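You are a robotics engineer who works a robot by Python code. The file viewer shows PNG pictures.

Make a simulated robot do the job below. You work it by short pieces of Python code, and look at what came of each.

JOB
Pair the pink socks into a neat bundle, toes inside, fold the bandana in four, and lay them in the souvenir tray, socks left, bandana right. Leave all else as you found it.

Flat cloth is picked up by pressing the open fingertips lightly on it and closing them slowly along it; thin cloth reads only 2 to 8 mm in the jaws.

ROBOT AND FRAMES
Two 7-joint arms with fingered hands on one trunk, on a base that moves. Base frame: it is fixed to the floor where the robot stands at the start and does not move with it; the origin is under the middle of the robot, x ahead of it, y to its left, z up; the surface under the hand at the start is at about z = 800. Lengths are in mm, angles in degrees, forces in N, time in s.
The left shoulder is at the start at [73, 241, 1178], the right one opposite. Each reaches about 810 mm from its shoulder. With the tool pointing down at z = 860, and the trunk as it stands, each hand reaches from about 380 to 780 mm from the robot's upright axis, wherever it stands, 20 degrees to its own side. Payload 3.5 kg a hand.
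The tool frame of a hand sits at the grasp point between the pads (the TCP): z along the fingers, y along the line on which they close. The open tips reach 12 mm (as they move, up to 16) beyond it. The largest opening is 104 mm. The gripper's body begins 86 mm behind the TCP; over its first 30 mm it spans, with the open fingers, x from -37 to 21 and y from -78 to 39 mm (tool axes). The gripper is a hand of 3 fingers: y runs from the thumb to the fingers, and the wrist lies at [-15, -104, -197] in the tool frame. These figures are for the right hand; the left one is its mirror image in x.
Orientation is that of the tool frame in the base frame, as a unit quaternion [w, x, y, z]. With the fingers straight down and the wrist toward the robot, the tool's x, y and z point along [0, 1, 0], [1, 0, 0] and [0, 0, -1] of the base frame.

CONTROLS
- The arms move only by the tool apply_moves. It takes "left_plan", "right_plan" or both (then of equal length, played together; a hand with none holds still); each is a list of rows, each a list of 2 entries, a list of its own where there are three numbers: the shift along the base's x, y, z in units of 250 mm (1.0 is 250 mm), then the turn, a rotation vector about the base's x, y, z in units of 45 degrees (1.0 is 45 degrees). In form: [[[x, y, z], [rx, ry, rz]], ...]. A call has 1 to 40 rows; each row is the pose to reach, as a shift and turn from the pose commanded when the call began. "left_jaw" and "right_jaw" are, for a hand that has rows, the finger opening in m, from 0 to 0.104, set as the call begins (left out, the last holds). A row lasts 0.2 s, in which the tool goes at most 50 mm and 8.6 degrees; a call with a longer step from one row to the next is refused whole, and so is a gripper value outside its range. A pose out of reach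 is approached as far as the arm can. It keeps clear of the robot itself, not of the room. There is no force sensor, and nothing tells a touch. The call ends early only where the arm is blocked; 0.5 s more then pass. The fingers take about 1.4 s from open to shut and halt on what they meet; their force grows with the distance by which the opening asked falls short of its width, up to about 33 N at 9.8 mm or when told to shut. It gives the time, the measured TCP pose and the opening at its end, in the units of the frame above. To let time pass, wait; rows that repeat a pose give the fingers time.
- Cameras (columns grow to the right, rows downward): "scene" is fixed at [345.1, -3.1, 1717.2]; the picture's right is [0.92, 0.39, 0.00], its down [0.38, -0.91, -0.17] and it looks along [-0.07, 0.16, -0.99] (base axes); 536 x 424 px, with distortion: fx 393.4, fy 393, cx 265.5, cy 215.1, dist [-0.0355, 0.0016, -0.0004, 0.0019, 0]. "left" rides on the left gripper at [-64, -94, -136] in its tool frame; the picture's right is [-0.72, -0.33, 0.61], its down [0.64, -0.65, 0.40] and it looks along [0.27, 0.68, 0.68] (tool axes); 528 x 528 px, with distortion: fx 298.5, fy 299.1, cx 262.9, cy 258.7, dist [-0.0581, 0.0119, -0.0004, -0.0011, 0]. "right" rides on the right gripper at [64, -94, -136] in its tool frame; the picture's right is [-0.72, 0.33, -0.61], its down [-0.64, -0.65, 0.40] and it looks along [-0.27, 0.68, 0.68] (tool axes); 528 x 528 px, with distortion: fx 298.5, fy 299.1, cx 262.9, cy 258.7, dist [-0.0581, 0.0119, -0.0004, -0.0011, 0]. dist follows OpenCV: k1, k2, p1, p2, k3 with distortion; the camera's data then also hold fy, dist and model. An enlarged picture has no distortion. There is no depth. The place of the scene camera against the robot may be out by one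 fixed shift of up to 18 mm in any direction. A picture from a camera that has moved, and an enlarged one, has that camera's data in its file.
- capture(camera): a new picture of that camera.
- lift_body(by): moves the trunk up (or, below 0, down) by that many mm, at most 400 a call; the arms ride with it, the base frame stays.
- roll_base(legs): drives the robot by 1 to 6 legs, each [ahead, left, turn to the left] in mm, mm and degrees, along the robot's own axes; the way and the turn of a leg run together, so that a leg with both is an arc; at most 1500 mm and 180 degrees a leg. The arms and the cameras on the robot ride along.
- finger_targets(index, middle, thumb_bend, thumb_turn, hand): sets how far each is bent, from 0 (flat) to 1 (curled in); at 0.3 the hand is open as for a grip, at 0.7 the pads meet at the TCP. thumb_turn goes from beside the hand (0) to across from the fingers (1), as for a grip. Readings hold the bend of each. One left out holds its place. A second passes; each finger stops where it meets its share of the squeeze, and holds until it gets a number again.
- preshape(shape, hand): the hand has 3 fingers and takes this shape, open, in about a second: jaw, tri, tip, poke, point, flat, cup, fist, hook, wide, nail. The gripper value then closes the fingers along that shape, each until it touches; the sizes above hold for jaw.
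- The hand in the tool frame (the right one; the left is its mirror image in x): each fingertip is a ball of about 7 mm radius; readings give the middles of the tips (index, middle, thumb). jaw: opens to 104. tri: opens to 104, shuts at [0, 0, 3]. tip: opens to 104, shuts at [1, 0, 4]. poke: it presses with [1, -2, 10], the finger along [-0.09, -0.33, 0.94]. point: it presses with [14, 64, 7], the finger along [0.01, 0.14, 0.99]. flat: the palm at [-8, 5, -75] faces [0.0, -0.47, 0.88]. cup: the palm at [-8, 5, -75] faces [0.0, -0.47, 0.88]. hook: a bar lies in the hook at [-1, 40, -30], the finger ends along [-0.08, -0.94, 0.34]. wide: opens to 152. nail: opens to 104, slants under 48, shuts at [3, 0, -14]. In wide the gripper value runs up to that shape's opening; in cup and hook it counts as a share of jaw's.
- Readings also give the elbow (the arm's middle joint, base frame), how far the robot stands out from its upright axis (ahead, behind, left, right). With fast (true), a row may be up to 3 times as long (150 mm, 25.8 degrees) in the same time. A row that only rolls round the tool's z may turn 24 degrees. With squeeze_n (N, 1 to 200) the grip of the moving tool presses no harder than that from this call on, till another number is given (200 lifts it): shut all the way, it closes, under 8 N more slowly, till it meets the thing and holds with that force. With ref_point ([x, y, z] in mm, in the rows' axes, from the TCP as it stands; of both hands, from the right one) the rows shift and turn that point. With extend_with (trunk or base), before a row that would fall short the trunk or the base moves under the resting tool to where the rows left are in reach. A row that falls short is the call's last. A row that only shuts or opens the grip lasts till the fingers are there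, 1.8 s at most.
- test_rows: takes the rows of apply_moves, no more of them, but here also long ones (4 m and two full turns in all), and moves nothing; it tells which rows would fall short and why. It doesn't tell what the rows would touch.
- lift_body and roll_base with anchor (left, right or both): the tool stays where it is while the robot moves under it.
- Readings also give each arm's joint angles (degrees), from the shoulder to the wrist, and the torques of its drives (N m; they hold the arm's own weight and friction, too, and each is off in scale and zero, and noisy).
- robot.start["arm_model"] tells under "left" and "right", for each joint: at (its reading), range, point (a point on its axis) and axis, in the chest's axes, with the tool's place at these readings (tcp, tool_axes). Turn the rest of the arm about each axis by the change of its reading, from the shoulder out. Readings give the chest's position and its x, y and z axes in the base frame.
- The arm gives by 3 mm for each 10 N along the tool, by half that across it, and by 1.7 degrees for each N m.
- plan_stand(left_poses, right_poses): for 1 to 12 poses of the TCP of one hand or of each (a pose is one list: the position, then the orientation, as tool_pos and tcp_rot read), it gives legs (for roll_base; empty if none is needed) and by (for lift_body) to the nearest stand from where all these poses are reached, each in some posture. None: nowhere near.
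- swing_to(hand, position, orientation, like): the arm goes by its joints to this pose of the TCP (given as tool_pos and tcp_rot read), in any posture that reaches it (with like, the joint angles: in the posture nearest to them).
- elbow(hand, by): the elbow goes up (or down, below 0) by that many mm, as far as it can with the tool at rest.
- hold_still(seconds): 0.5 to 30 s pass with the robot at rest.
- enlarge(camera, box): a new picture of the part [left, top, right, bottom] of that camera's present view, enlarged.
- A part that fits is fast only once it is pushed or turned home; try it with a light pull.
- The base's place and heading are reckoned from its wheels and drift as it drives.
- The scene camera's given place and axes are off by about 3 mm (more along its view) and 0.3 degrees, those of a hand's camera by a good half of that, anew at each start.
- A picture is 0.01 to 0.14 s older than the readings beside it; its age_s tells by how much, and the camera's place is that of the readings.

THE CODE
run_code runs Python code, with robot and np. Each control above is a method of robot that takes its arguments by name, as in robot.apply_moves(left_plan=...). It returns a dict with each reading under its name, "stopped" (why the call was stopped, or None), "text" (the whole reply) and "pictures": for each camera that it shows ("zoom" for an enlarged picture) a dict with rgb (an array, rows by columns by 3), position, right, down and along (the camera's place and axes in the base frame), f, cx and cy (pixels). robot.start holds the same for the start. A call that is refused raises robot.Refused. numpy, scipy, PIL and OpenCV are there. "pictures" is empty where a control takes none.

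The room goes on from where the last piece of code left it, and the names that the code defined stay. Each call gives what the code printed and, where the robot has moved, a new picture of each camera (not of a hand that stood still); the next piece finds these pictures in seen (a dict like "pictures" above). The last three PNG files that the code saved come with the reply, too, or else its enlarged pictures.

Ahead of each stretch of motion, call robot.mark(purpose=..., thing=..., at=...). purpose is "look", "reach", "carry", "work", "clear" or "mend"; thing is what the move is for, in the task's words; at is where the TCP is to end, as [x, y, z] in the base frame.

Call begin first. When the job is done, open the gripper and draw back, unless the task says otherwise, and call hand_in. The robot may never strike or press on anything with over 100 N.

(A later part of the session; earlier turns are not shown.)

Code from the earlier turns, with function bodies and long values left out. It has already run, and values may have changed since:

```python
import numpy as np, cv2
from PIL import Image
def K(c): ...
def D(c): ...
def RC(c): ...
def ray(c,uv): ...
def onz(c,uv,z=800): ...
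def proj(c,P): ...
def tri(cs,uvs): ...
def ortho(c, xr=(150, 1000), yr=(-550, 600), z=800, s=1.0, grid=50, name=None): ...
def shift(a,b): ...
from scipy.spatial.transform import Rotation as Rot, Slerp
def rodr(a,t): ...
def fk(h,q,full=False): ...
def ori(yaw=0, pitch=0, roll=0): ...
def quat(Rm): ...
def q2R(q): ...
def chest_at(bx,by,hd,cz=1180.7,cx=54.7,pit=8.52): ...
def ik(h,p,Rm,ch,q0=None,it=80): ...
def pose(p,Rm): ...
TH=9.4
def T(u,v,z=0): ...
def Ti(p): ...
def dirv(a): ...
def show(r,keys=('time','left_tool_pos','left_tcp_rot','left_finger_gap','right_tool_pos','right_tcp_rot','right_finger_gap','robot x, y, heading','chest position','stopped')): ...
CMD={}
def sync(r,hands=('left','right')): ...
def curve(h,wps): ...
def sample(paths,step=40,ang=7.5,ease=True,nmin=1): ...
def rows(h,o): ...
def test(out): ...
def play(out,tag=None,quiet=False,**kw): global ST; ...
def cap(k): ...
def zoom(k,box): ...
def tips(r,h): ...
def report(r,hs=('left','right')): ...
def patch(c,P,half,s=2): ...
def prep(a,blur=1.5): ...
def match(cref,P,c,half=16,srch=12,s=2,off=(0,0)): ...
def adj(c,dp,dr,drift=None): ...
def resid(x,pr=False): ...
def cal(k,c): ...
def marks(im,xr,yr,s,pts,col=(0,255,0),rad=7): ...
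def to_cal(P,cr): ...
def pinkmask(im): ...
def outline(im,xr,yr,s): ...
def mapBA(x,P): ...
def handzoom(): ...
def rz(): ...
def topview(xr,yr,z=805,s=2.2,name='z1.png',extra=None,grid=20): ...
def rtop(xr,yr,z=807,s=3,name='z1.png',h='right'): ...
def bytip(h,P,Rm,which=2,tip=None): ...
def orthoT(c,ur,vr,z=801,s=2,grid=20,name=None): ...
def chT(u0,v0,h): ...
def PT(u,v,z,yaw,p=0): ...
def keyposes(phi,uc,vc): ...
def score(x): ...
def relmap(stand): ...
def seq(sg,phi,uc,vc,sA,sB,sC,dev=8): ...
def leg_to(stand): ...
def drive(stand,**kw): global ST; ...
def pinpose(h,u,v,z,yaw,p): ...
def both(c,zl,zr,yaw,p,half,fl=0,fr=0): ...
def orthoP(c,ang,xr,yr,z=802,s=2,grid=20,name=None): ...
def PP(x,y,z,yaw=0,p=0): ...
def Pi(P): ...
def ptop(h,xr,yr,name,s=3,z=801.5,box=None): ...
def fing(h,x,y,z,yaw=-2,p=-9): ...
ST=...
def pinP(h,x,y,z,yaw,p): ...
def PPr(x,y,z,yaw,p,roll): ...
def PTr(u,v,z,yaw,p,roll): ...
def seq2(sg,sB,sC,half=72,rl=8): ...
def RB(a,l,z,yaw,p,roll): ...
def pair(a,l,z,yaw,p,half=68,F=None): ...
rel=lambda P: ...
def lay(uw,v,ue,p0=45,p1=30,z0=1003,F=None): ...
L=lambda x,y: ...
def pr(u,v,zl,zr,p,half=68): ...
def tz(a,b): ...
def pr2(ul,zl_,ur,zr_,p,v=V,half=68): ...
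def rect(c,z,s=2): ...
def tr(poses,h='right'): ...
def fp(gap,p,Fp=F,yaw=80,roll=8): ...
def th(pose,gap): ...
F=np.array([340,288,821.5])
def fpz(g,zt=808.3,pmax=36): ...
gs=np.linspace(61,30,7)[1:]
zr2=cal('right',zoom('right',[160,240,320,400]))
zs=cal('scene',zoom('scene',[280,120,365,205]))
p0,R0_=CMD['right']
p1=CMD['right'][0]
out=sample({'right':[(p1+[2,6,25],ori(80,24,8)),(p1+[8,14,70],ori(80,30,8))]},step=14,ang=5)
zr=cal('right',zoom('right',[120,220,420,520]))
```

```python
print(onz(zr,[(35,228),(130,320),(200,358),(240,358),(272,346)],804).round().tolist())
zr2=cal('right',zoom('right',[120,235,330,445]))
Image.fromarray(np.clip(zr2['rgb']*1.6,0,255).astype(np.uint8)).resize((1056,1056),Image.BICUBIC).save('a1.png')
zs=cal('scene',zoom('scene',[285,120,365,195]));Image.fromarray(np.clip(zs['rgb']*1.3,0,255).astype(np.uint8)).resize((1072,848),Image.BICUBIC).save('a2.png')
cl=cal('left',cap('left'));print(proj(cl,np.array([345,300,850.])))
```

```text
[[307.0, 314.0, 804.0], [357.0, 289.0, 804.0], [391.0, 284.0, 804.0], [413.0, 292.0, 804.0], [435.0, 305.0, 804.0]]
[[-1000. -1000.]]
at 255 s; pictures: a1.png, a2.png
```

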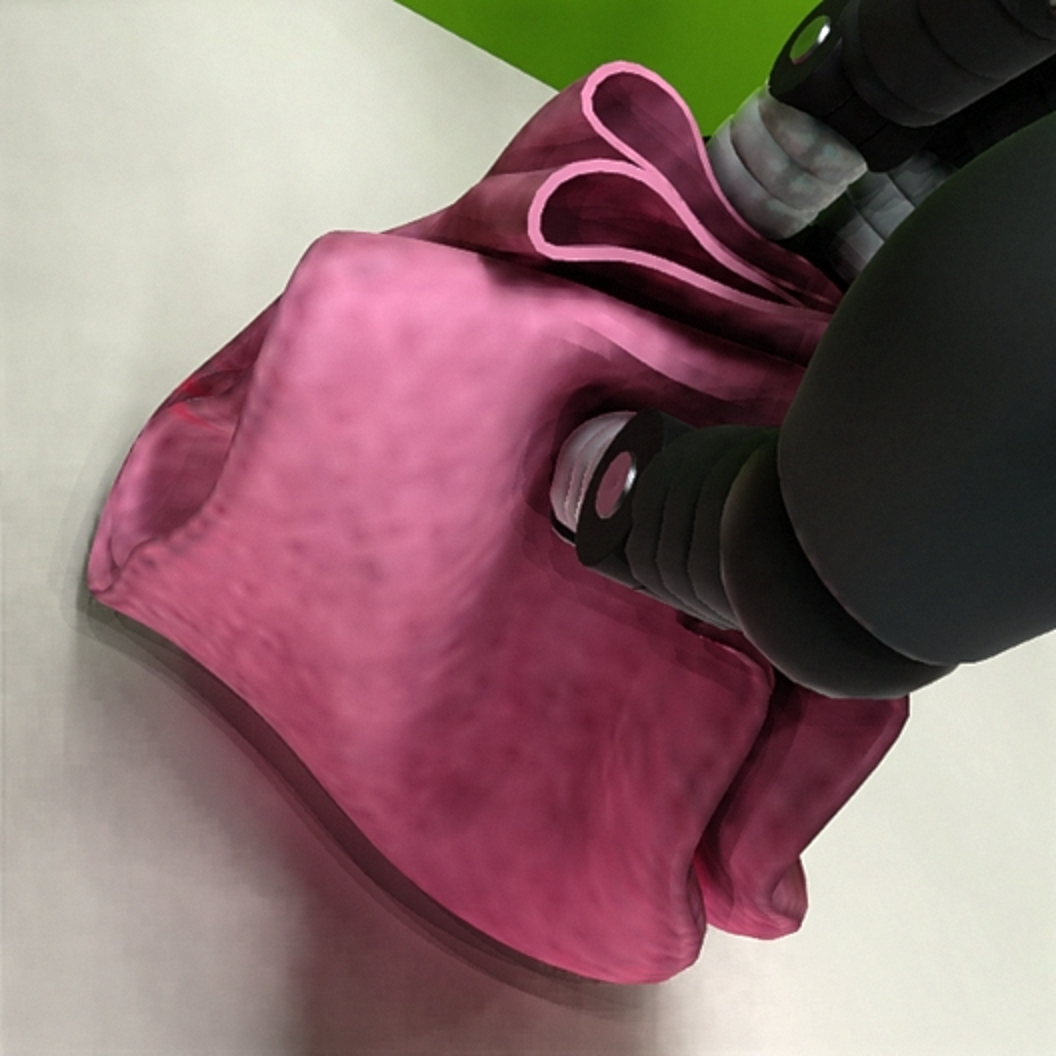

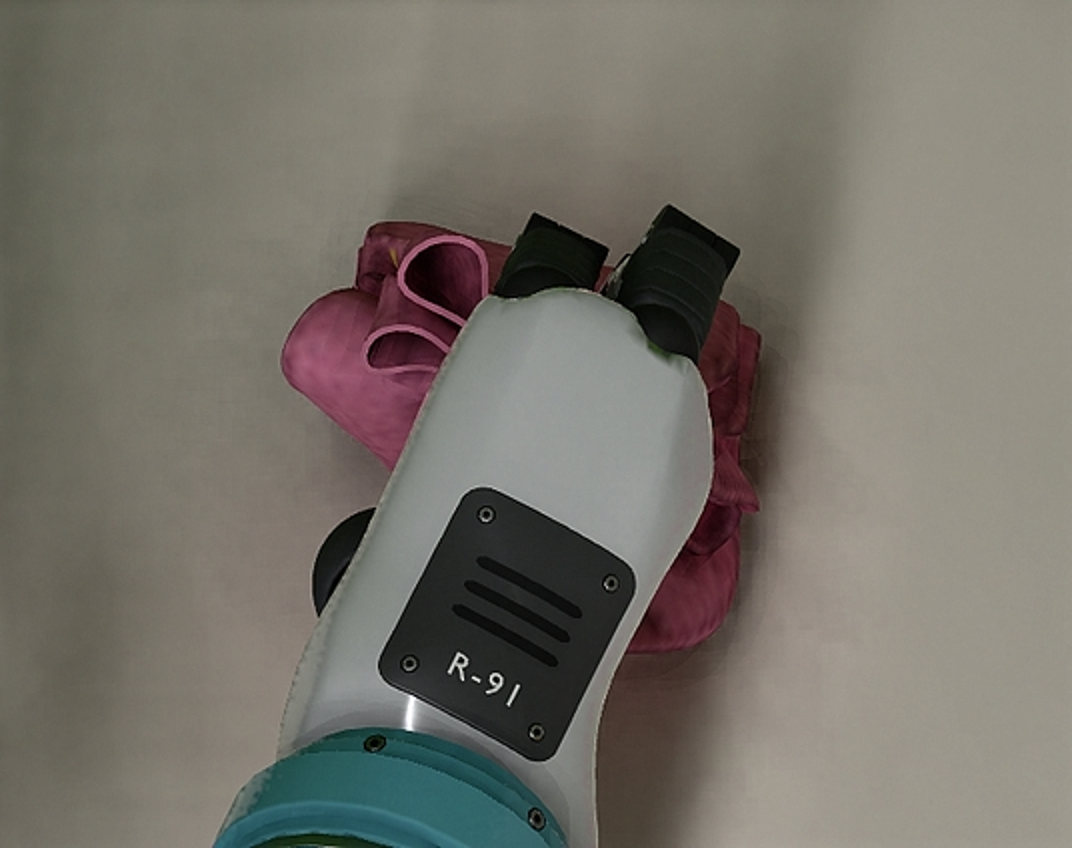

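```python
p1=CMD['right'][0]
W=[(p1+[8,14,50],ori(79,31,8)),(p1+[50,-5,92],ori(72,31,7)),(np.array([620,150,992.]),ori(38,31,4)),PTr(800,-150,985,4,31,1),PTr(838,-185,965,0,31,0)]
out=sample({'right':W},step=32,ang=6)
test(out)
rr=robot.test_rows(right_plan=rows('right',out['right']))
if 'every row' in rr['text']:
    r=play(out)
    zr2=cal('right',zoom('right',[100,230,380,510]))
    Image.fromarray(np.clip(zr2['rgb']*1.3,0,255).astype(np.uint8)).resize((1056,1056),Image.BICUBIC).save('a1.png')
    zs=cal('scene',zoom('scene',[400,290,536,424]));Image.fromarray(np.clip(zs['rgb']*1.3,0,255).astype(np.uint8)).resize((1072,848),Image.BICUBIC).save('a2.png')
```

```text
23 rows: every row is in reach
right fingertips at the last pose, as now bent (base frame): [[868.0, -38.0, 969.0], [872.0, -54.0, 969.0], [850.0, -48.0, 958.0]]
t 260.3 stopped None chest [122.9, 32.9, 1179.7]
  right [856.  -43.2 965.6] err [-1.   2.4  0.6] ang 0.3 gap 12.4 tips [[5.8, 11.5, 2.9], [-11.2, 12.9, 4.2], [-3.1, -9.8, 0.6]] 
     q [62.6, 27.4, -44.4, 74.9, 8.3, -49.1, 45.8] tau [15.03, -0.02, 4.9, 4.14, -0.38, 0.69, 0.27] elb [ 407. -330. 1032.]
at 261 s; pictures: scene, right, a1.png, a2.png
```

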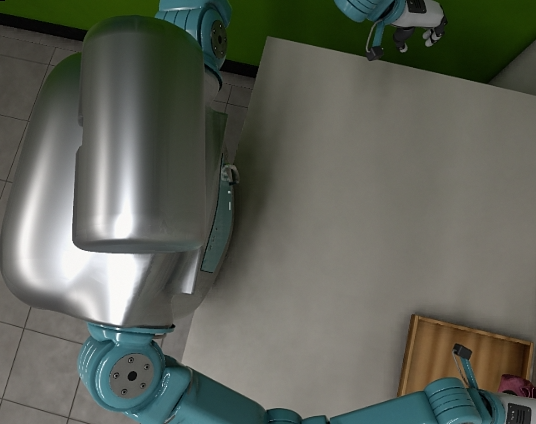

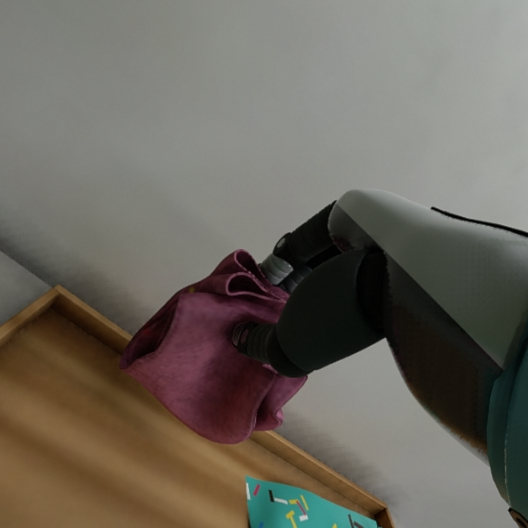

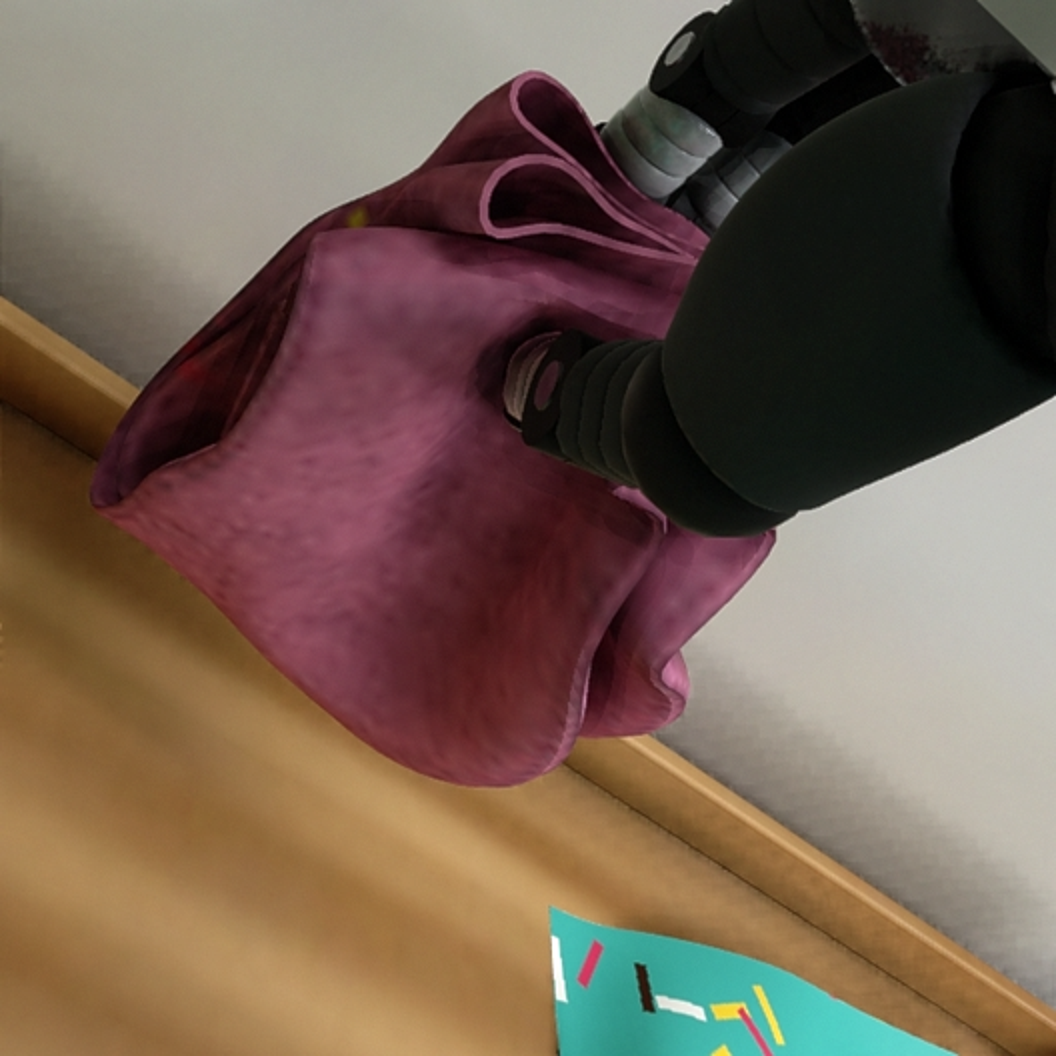

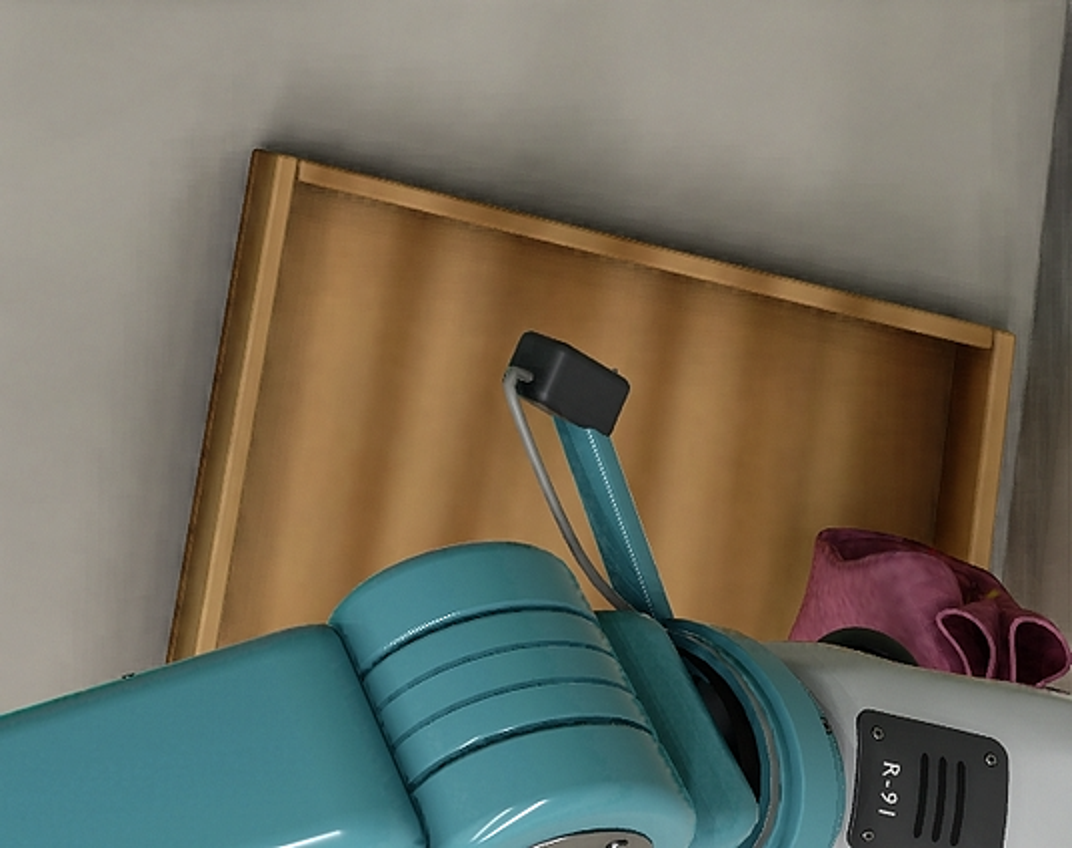

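```python
z2=dict(zs);z2['position']=np.array(zs['position'])+np.array([-7,-7,0])
tcp=Ti(np.array(ST['right_tool_pos']));print(tcp.round())
for n,a,b in (('bottom left',(92,498),(820,532)),('top-left of fold',(318,232),(950,590)),('top cuff',(520,75),(1035,618)),('low cuff',(487,200),(940,615))):
    P,e=tri([zr2,z2],[np.array(a)/2,np.array(b)/2]);print(n,(Ti(P)-tcp).round(),e)
cr=cal('right',cap('right'))
print('tray far-left rim',Ti(onz(cr,[(57,284)],826)).round(),'bandana corner',Ti(onz(cr,[(246,476)],815)).round())
for z in (860,870,880,890): print(z,(Ti(onz(zr2,[(250,393),(340,362),(130,320)],z))-tcp).round().tolist())
```

```text
[ 837. -182.  966.]
bottom left [ 11.  34. -91.] [array([-0.6, -0.7]), array([-0.3,  0.4])]
top-left of fold [  9.  35. -21.] [array([5.9, 5.6]), array([ 1.2, -4.2])]
top cuff [ 3. 33. 24.] [array([-1.7, -1.9]), array([-0.6,  1.2])]
low cuff [-16.  28.  13.] [array([0.1, 0.1]), array([-0.1, -0.1])]
tray far-left rim [[935. -70. 826.]] bandana corner [[ 875. -317.  815.]]
860 [[18.0, -78.0, -106.0], [67.0, -141.0, -106.0], [17.0, -13.0, -106.0]]
870 [[8.0, -70.0, -96.0], [55.0, -129.0, -96.0], [8.0, -9.0, -96.0]]
880 [[-1.0, -62.0, -86.0], [42.0, -117.0, -86.0], [-2.0, -4.0, -86.0]]
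890 [[-11.0, -53.0, -76.0], [30.0, -106.0, -76.0], [-12.0, 0.0, -76.0]]
at 261 s; pictures: none, as the robot has not moved
```

```python
VS=-172
W=[PTr(846,-175,930,0,31,2),PTr(845,VS,908,0,31,3),PTr(822,VS,896,0,30,4),PTr(794,VS,876,0,28,5),PTr(774,VS,850,0,25,6),PTr(768,VS,831,0,22,6)]
out=sample({'right':W},step=13,ang=4)
test(out)
r=play(out)
print(Ti(tips(ST,'right')).round(1))
zr2=cal('right',zoom('right',[130,180,380,430]))
Image.fromarray(np.clip(zr2['rgb']*1.3,0,255).astype(np.uint8)).resize((1056,1056),Image.BICUBIC).save('a1.png')
zs=cal('scene',zoom('scene',[430,330,536,424]));Image.fromarray(np.clip(zs['rgb']*1.3,0,255).astype(np.uint8)).resize((1072,848),Image.BICUBIC).save('a2.png')
```

```text
15 rows: every row is in reach
right fingertips at the last pose, as now bent (base frame): [[796.0, -36.0, 833.0], [802.0, -52.0, 831.0], [778.0, -48.0, 826.0]]
t 264.7 stopped None chest [122.6, 32.8, 1180.4]
  right [785.8 -43.5 831.4] err [0.  0.8 0.4] ang 0.1 gap 12.3 tips [[5.8, 11.5, 2.9], [-11.4, 13.4, 2.5], [-3.4, -9.9, 1.7]] 
     q [47.3, 30.2, -44.7, 79.5, 8.8, -43.1, 51.2] tau [11.73, 0.49, 3.66, 4.03, -0.01, 0.33, 0.21] elb [ 358. -347.  980.]
[[ 779.7 -165.2  833.6]
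 [ 782.  -182.3  833. ]
 [ 759.7 -174.5  825.8]]
at 265 s; pictures: scene, right, a1.png, a2.png
```

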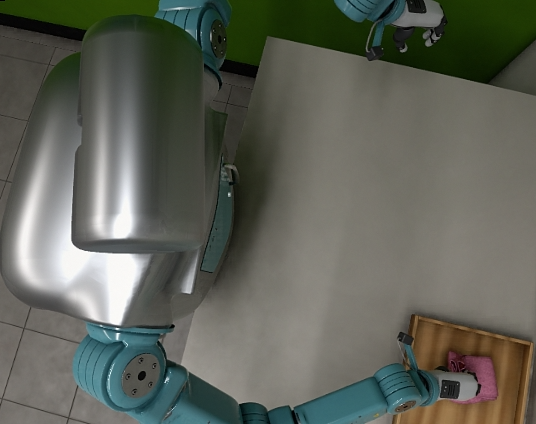

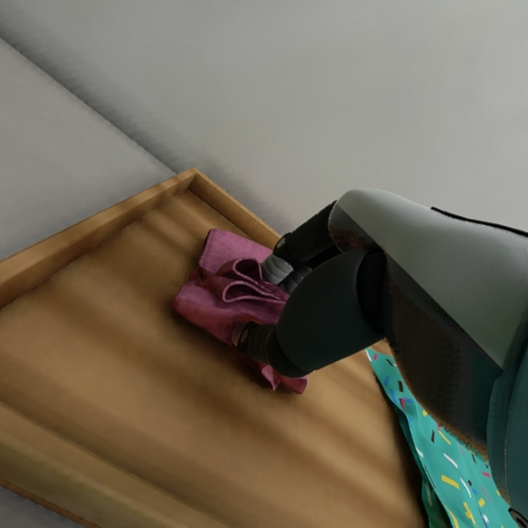

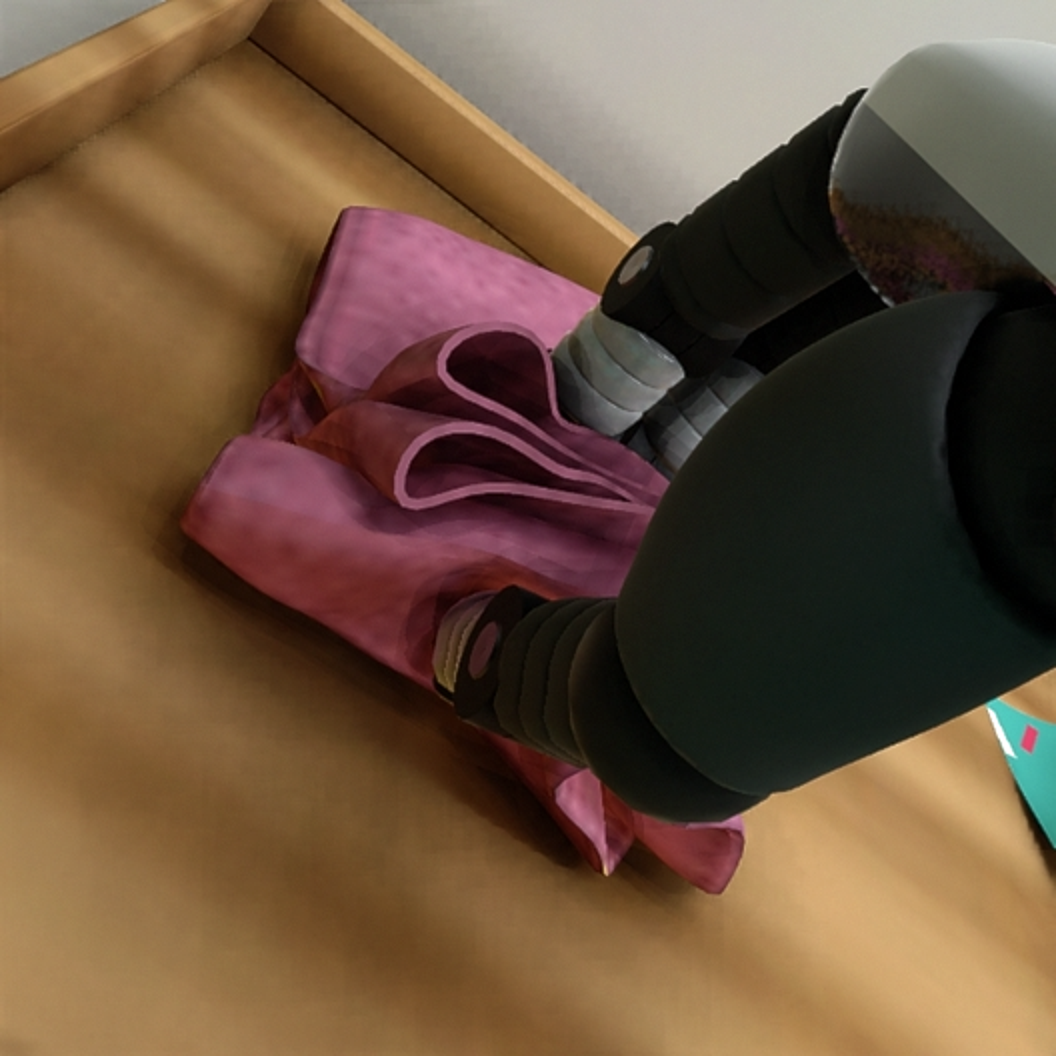

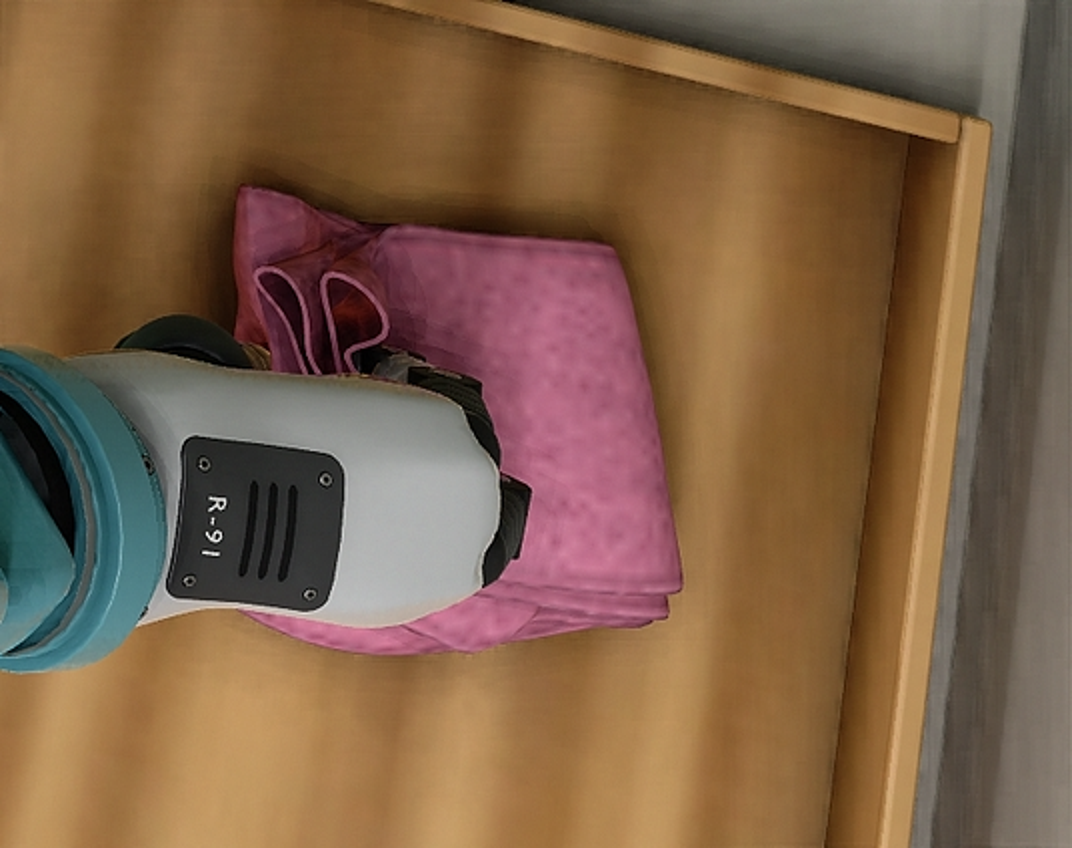

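```python
def ft(gap,p,u,z,v=-174): return fp(gap,p,T(u,v,z),yaw=TH,roll=5)
seq=[(24,18,781,832),(38,13,781,832),(44,10,779,833),(44,9,773,834.5),(44,9,766,835),(44,9,760,835),(44,9,757,838),(44,9,757,850),(44,9,757,872),(44,9,755,902),(44,9,752,932),(44,9,750,948)]
out={'right':[ft(*s) for s in seq]}
print([Ti(th(o,s[0])).round().tolist() for o,s in zip(out['right'],seq)])
test(out)
robot.mark(purpose='clear',thing='pink sock bundle',at=list(out['right'][-1][0]))
r=play(out,right_jaw=.044,squeeze_n=200)
zr2=cal('right',zoom('right',[110,240,380,510]))
Image.fromarray(np.clip(zr2['rgb']*1.2,0,255).astype(np.uint8)).resize((1056,1056),Image.BICUBIC).save('a1.png')
zs=cal('scene',zoom('scene',[430,330,536,424]));Image.fromarray(np.clip(zs['rgb']*1.3,0,255).astype(np.uint8)).resize((1072,848),Image.BICUBIC).save('a2.png')
```

```text
[[743.0, -172.0, 821.0], [729.0, -172.0, 821.0], [720.0, -172.0, 824.0], [714.0, -172.0, 826.0], [707.0, -172.0, 827.0], [701.0, -172.0, 827.0], [698.0, -172.0, 830.0], [698.0, -172.0, 842.0], [698.0, -172.0, 864.0], [696.0, -172.0, 894.0], [693.0, -172.0, 924.0], [691.0, -172.0, 940.0]]
12 rows: every row is in reach
right fingertips at the last pose, as now bent (base frame): [[749.0, -44.0, 947.0], [754.0, -60.0, 946.0], [730.0, -56.0, 944.0]]
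t 267.8 stopped None chest [122.7, 32.9, 1180.4]
  right [739.6 -52.5 948.9] err [ 0.8 -0.5  1.3] ang 0.4 gap 43.8 tips [[5.6, 30.2, 4.1], [-10.8, 28.4, 3.6], [0.3, -30.1, 3.1]] 
     q [59.5, 36.3, -42.7, 96.7, 31.1, -75.1, 44.9] tau [12.89, 1.08, 5.38, 2.62, -0.24, 0.6, 0.22] elb [ 383. -375. 1035.]
at 268 s; pictures: scene, right, a1.png, a2.png
```

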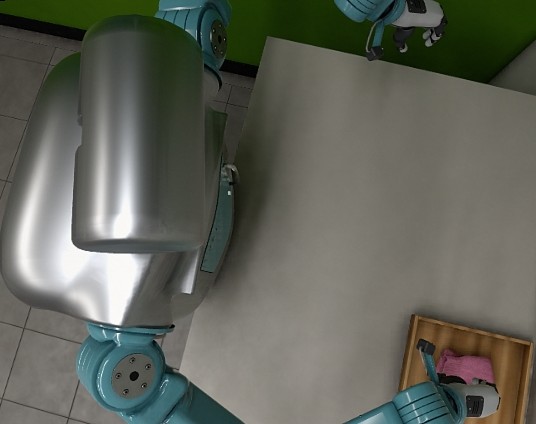

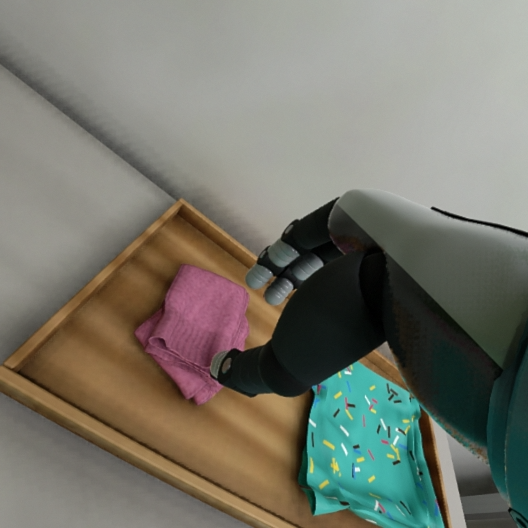

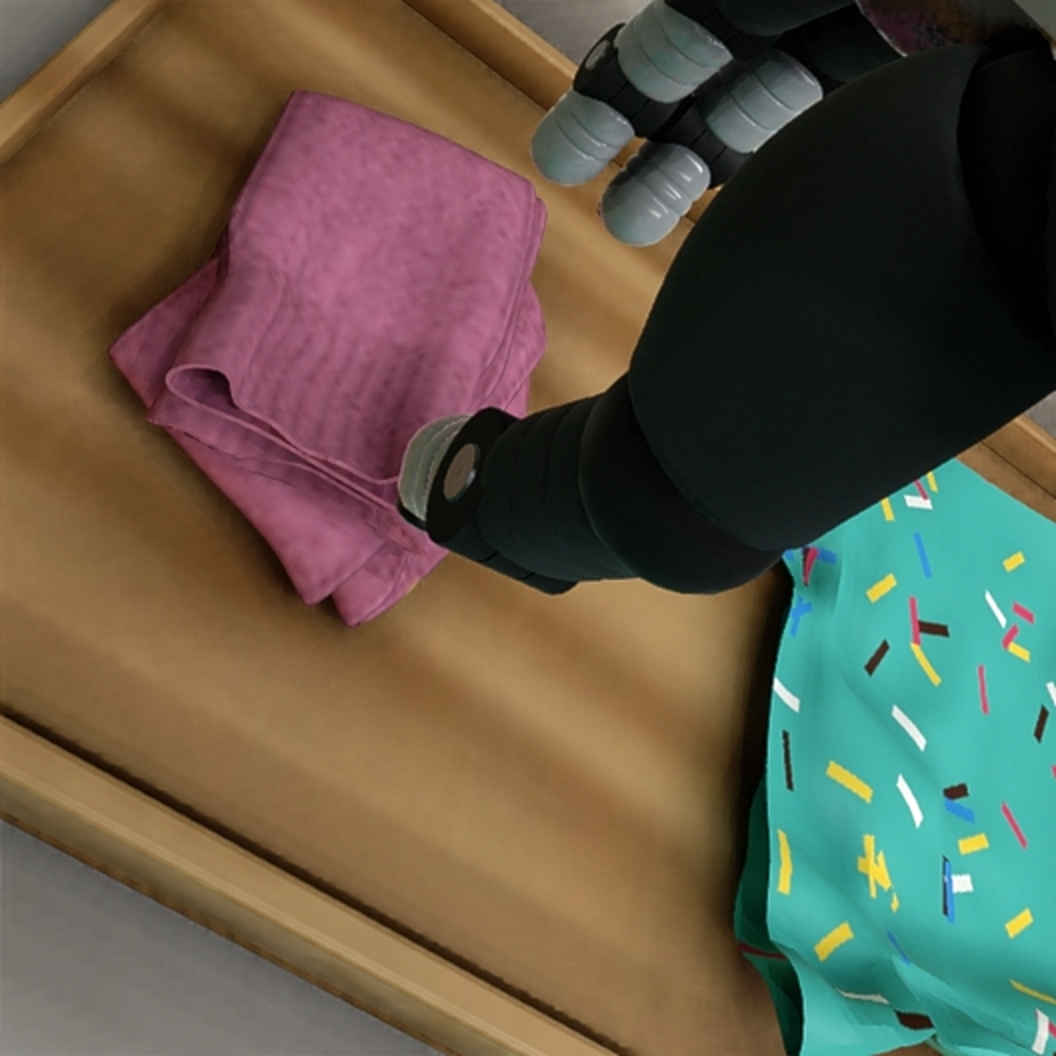

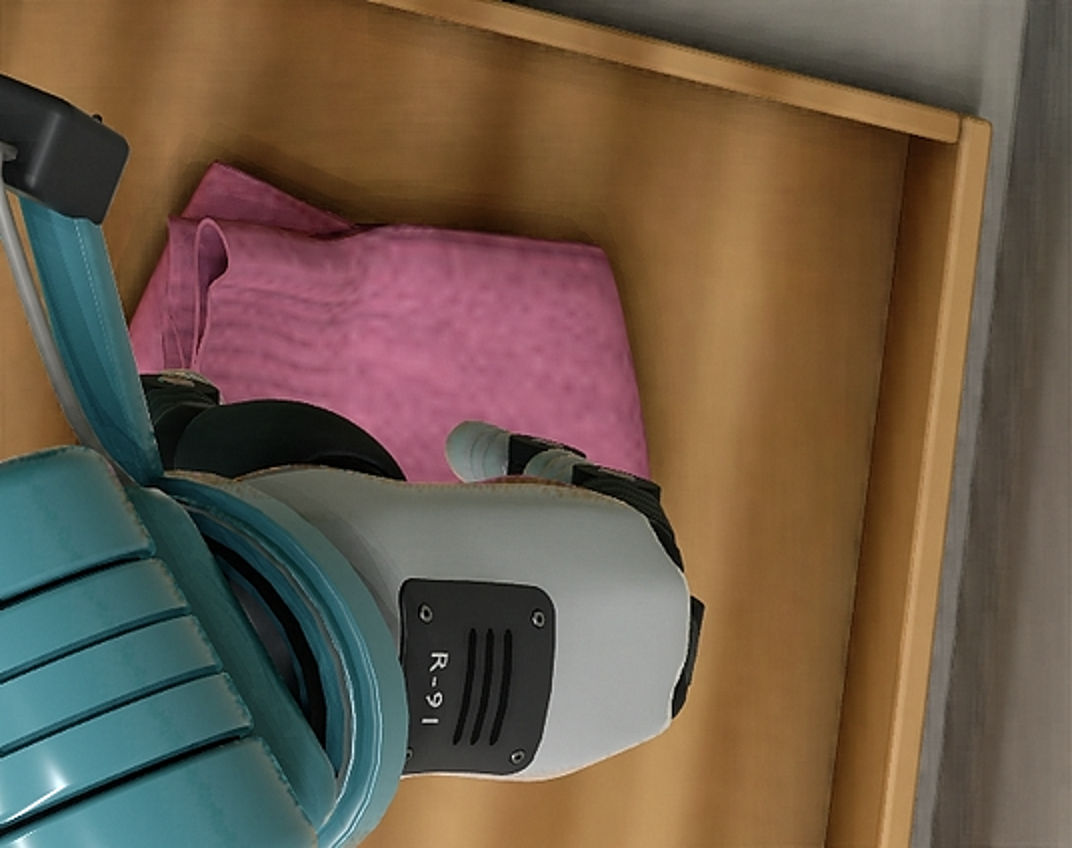

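```python
W=[PTr(660,-200,985,-2,12,3),PTr(560,-265,1010,-5,16,0)]
o=sample({'right':W},step=32,ang=6)
out={'right':o['right'],'left':[CMD['left']]*len(o['right'])}
test(out)
robot.mark(purpose='clear',thing='souvenir tray',at=list(out['right'][-1][0]))
r=play(out,right_jaw=.085,left_jaw=.085)
zs=cal('scene',zoom('scene',[425,335,515,424]));Image.fromarray(np.clip(zs['rgb']*1.3,0,255).astype(np.uint8)).resize((1072,848),Image.BICUBIC).save('a2.png')
cr=cal('right',cap('right'));orthoT(cr,(640,960),(-600,-40),815,1.9,20,'a1.png');
```

```text
8 rows: every row is in reach
left fingertips at the last pose, as now bent (base frame): [[456.0, 546.0, 1007.0], [446.0, 560.0, 1007.0], [413.0, 524.0, 996.0]]
right fingertips at the last pose, as now bent (base frame): [[626.0, -161.0, 1015.0], [626.0, -178.0, 1014.0], [568.0, -172.0, 999.0]]
t 270.5 stopped None chest [122.8, 32.9, 1180.1]
  right [ 596.5 -170.4 1009.1] err [ 0.7 -0.4 -0.9] ang 0.2 gap 87.3 tips [[6.1, 49.2, 3.9], [-11.6, 49.0, 3.9], [-0.2, -50.6, 2.9]] 
     q [40.8, 69.6, -28.1, 141.4, 34.7, -84.6, 64.3] tau [6.58, 5.23, 5.22, 0.78, -0.48, 0.42, 0.09] elb [ 263. -495. 1091.]
  left [ 431.2  536.4 1004.2] err [-0.5 -1.1 -0.8] ang 0.2 gap 87.4 tips [[-5.9, 48.7, 5.0], [10.7, 49.8, 4.6], [0.5, -50.0, 2.9]] 
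     q [25.3, 91.6, -19.6, 132.8, 39.3, -67.7, 75.9] tau [4.37, 7.15, 4.35, 0.37, -0.8, 0.26, 0.06] elb [ 135.  559. 1185.]
at 270 s; pictures: scene, right, left, a2.png, a1.png
```

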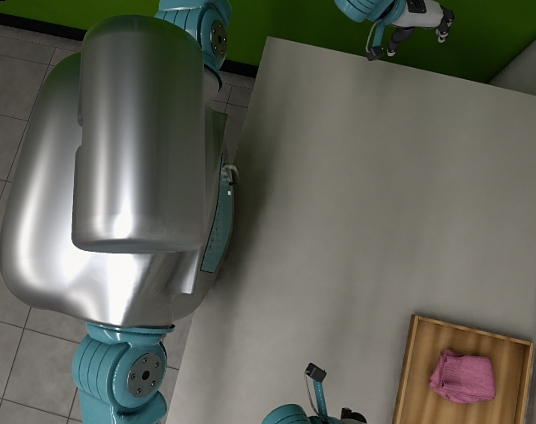

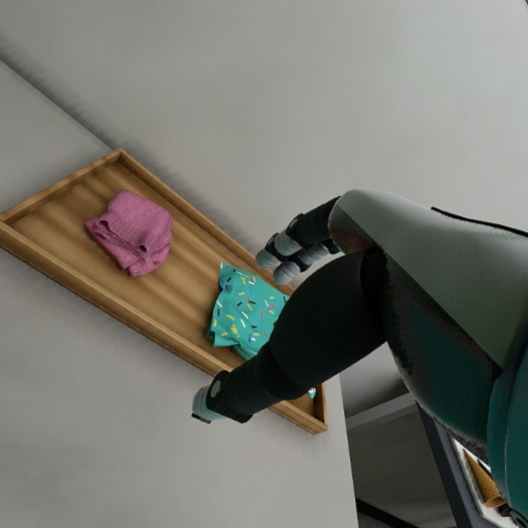

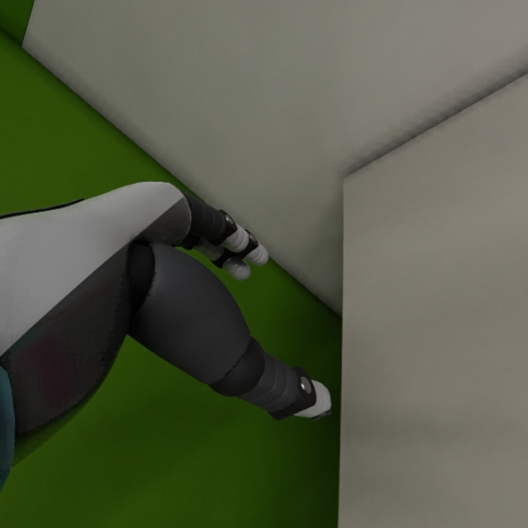

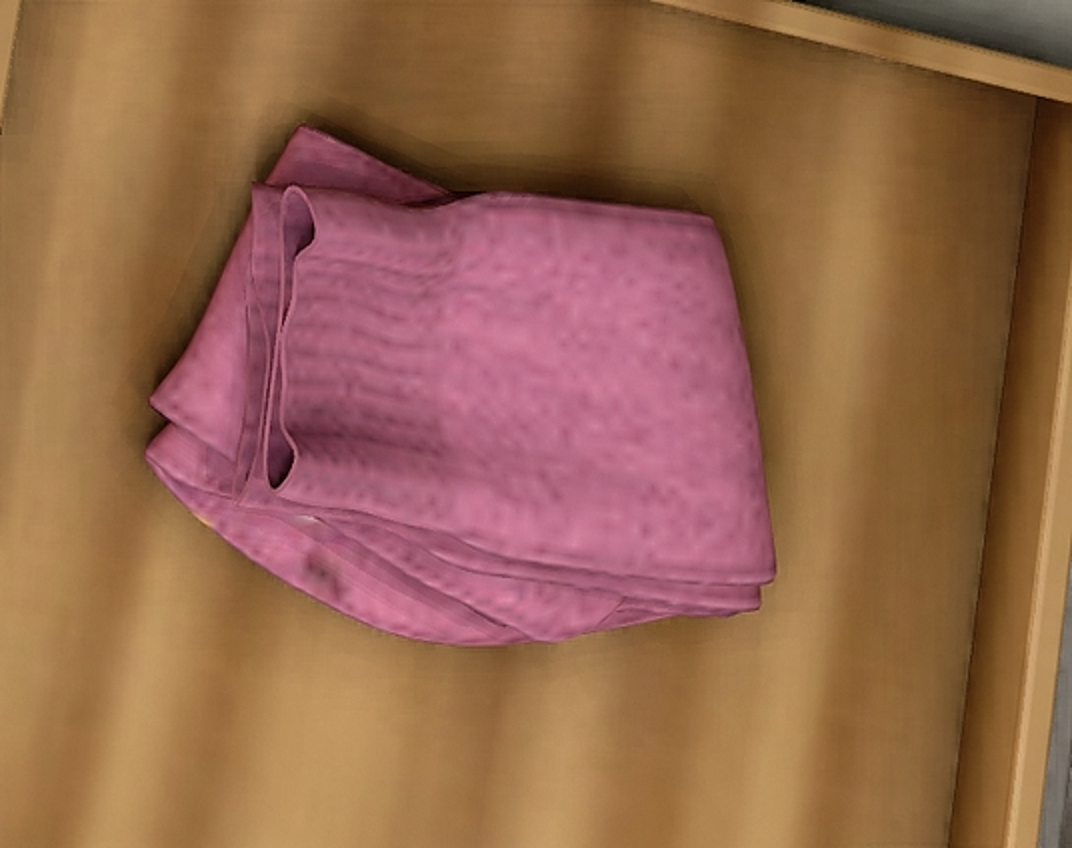

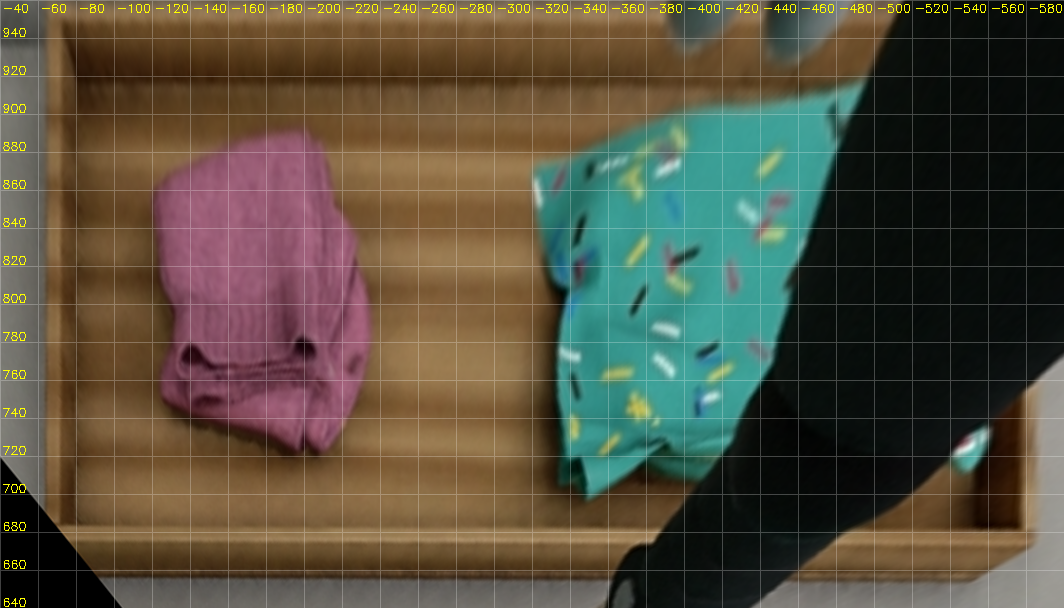

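```python
z1=zoom('right',[190,255,305,370]);Image.fromarray(z1['rgb']).resize((1056,1056),Image.BICUBIC).save('a1.png')
z2_=zoom('right',[75,178,185,288]);Image.fromarray(z2_['rgb']).resize((1056,1056),Image.BICUBIC).save('a2.png')
zs=cal('scene',zoom('scene',[425,335,515,424]));orthoT(zs,(690,910),(-270,-90),825,4,20,'a3.png');
```

```text
at 270 s; pictures: a1.png, a2.png, a3.png
```

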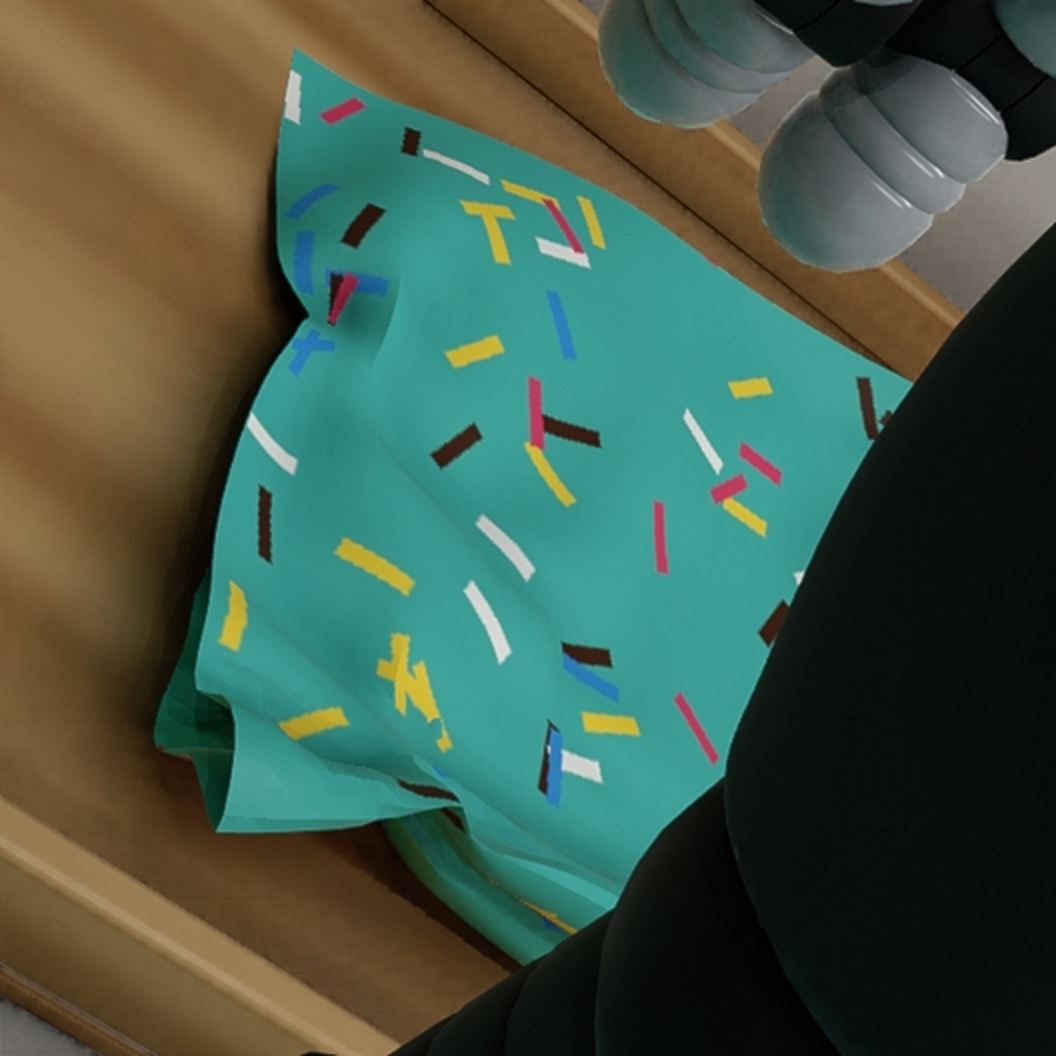

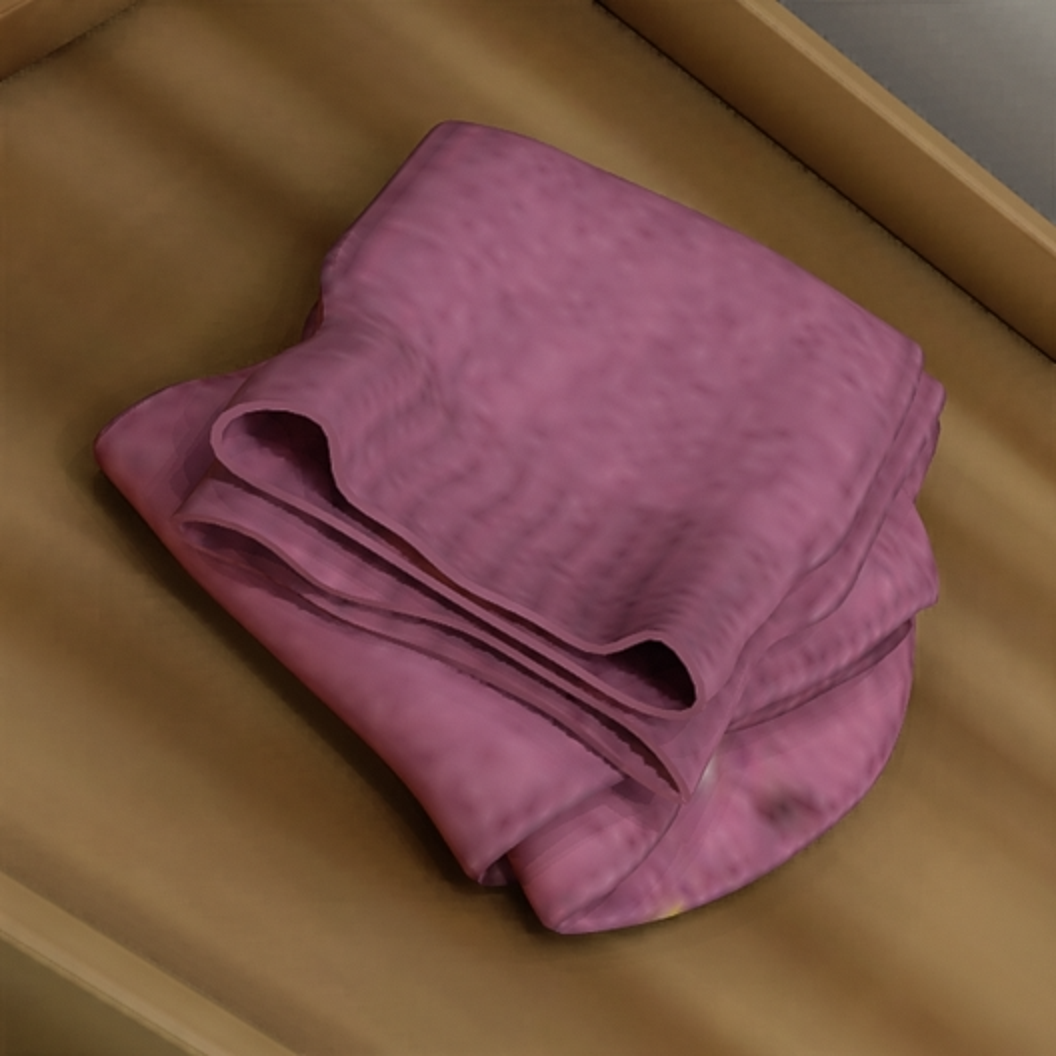

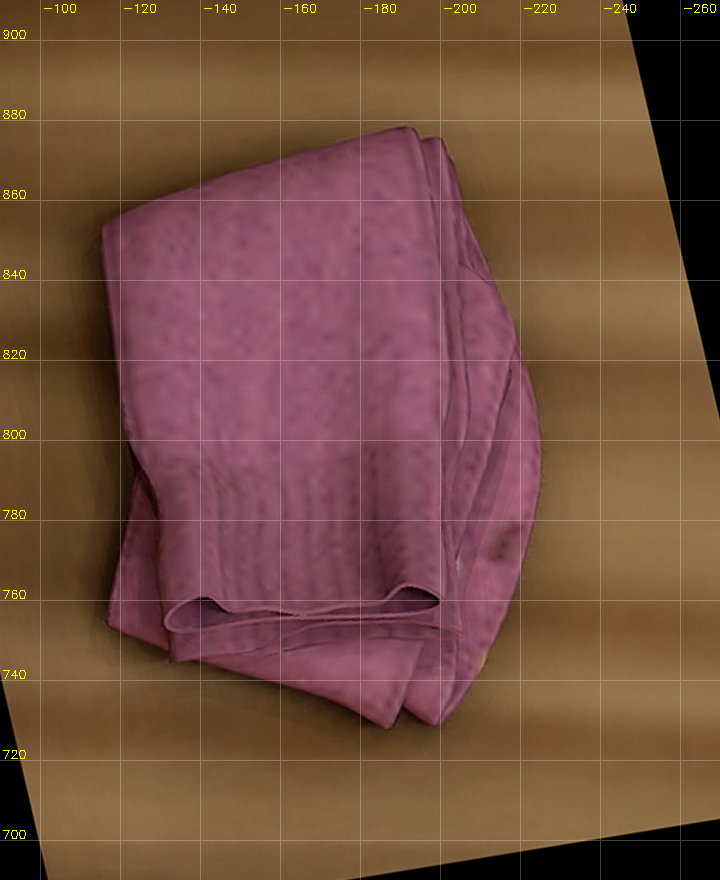

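Request:
hand_in()

```text
Handed in.
```

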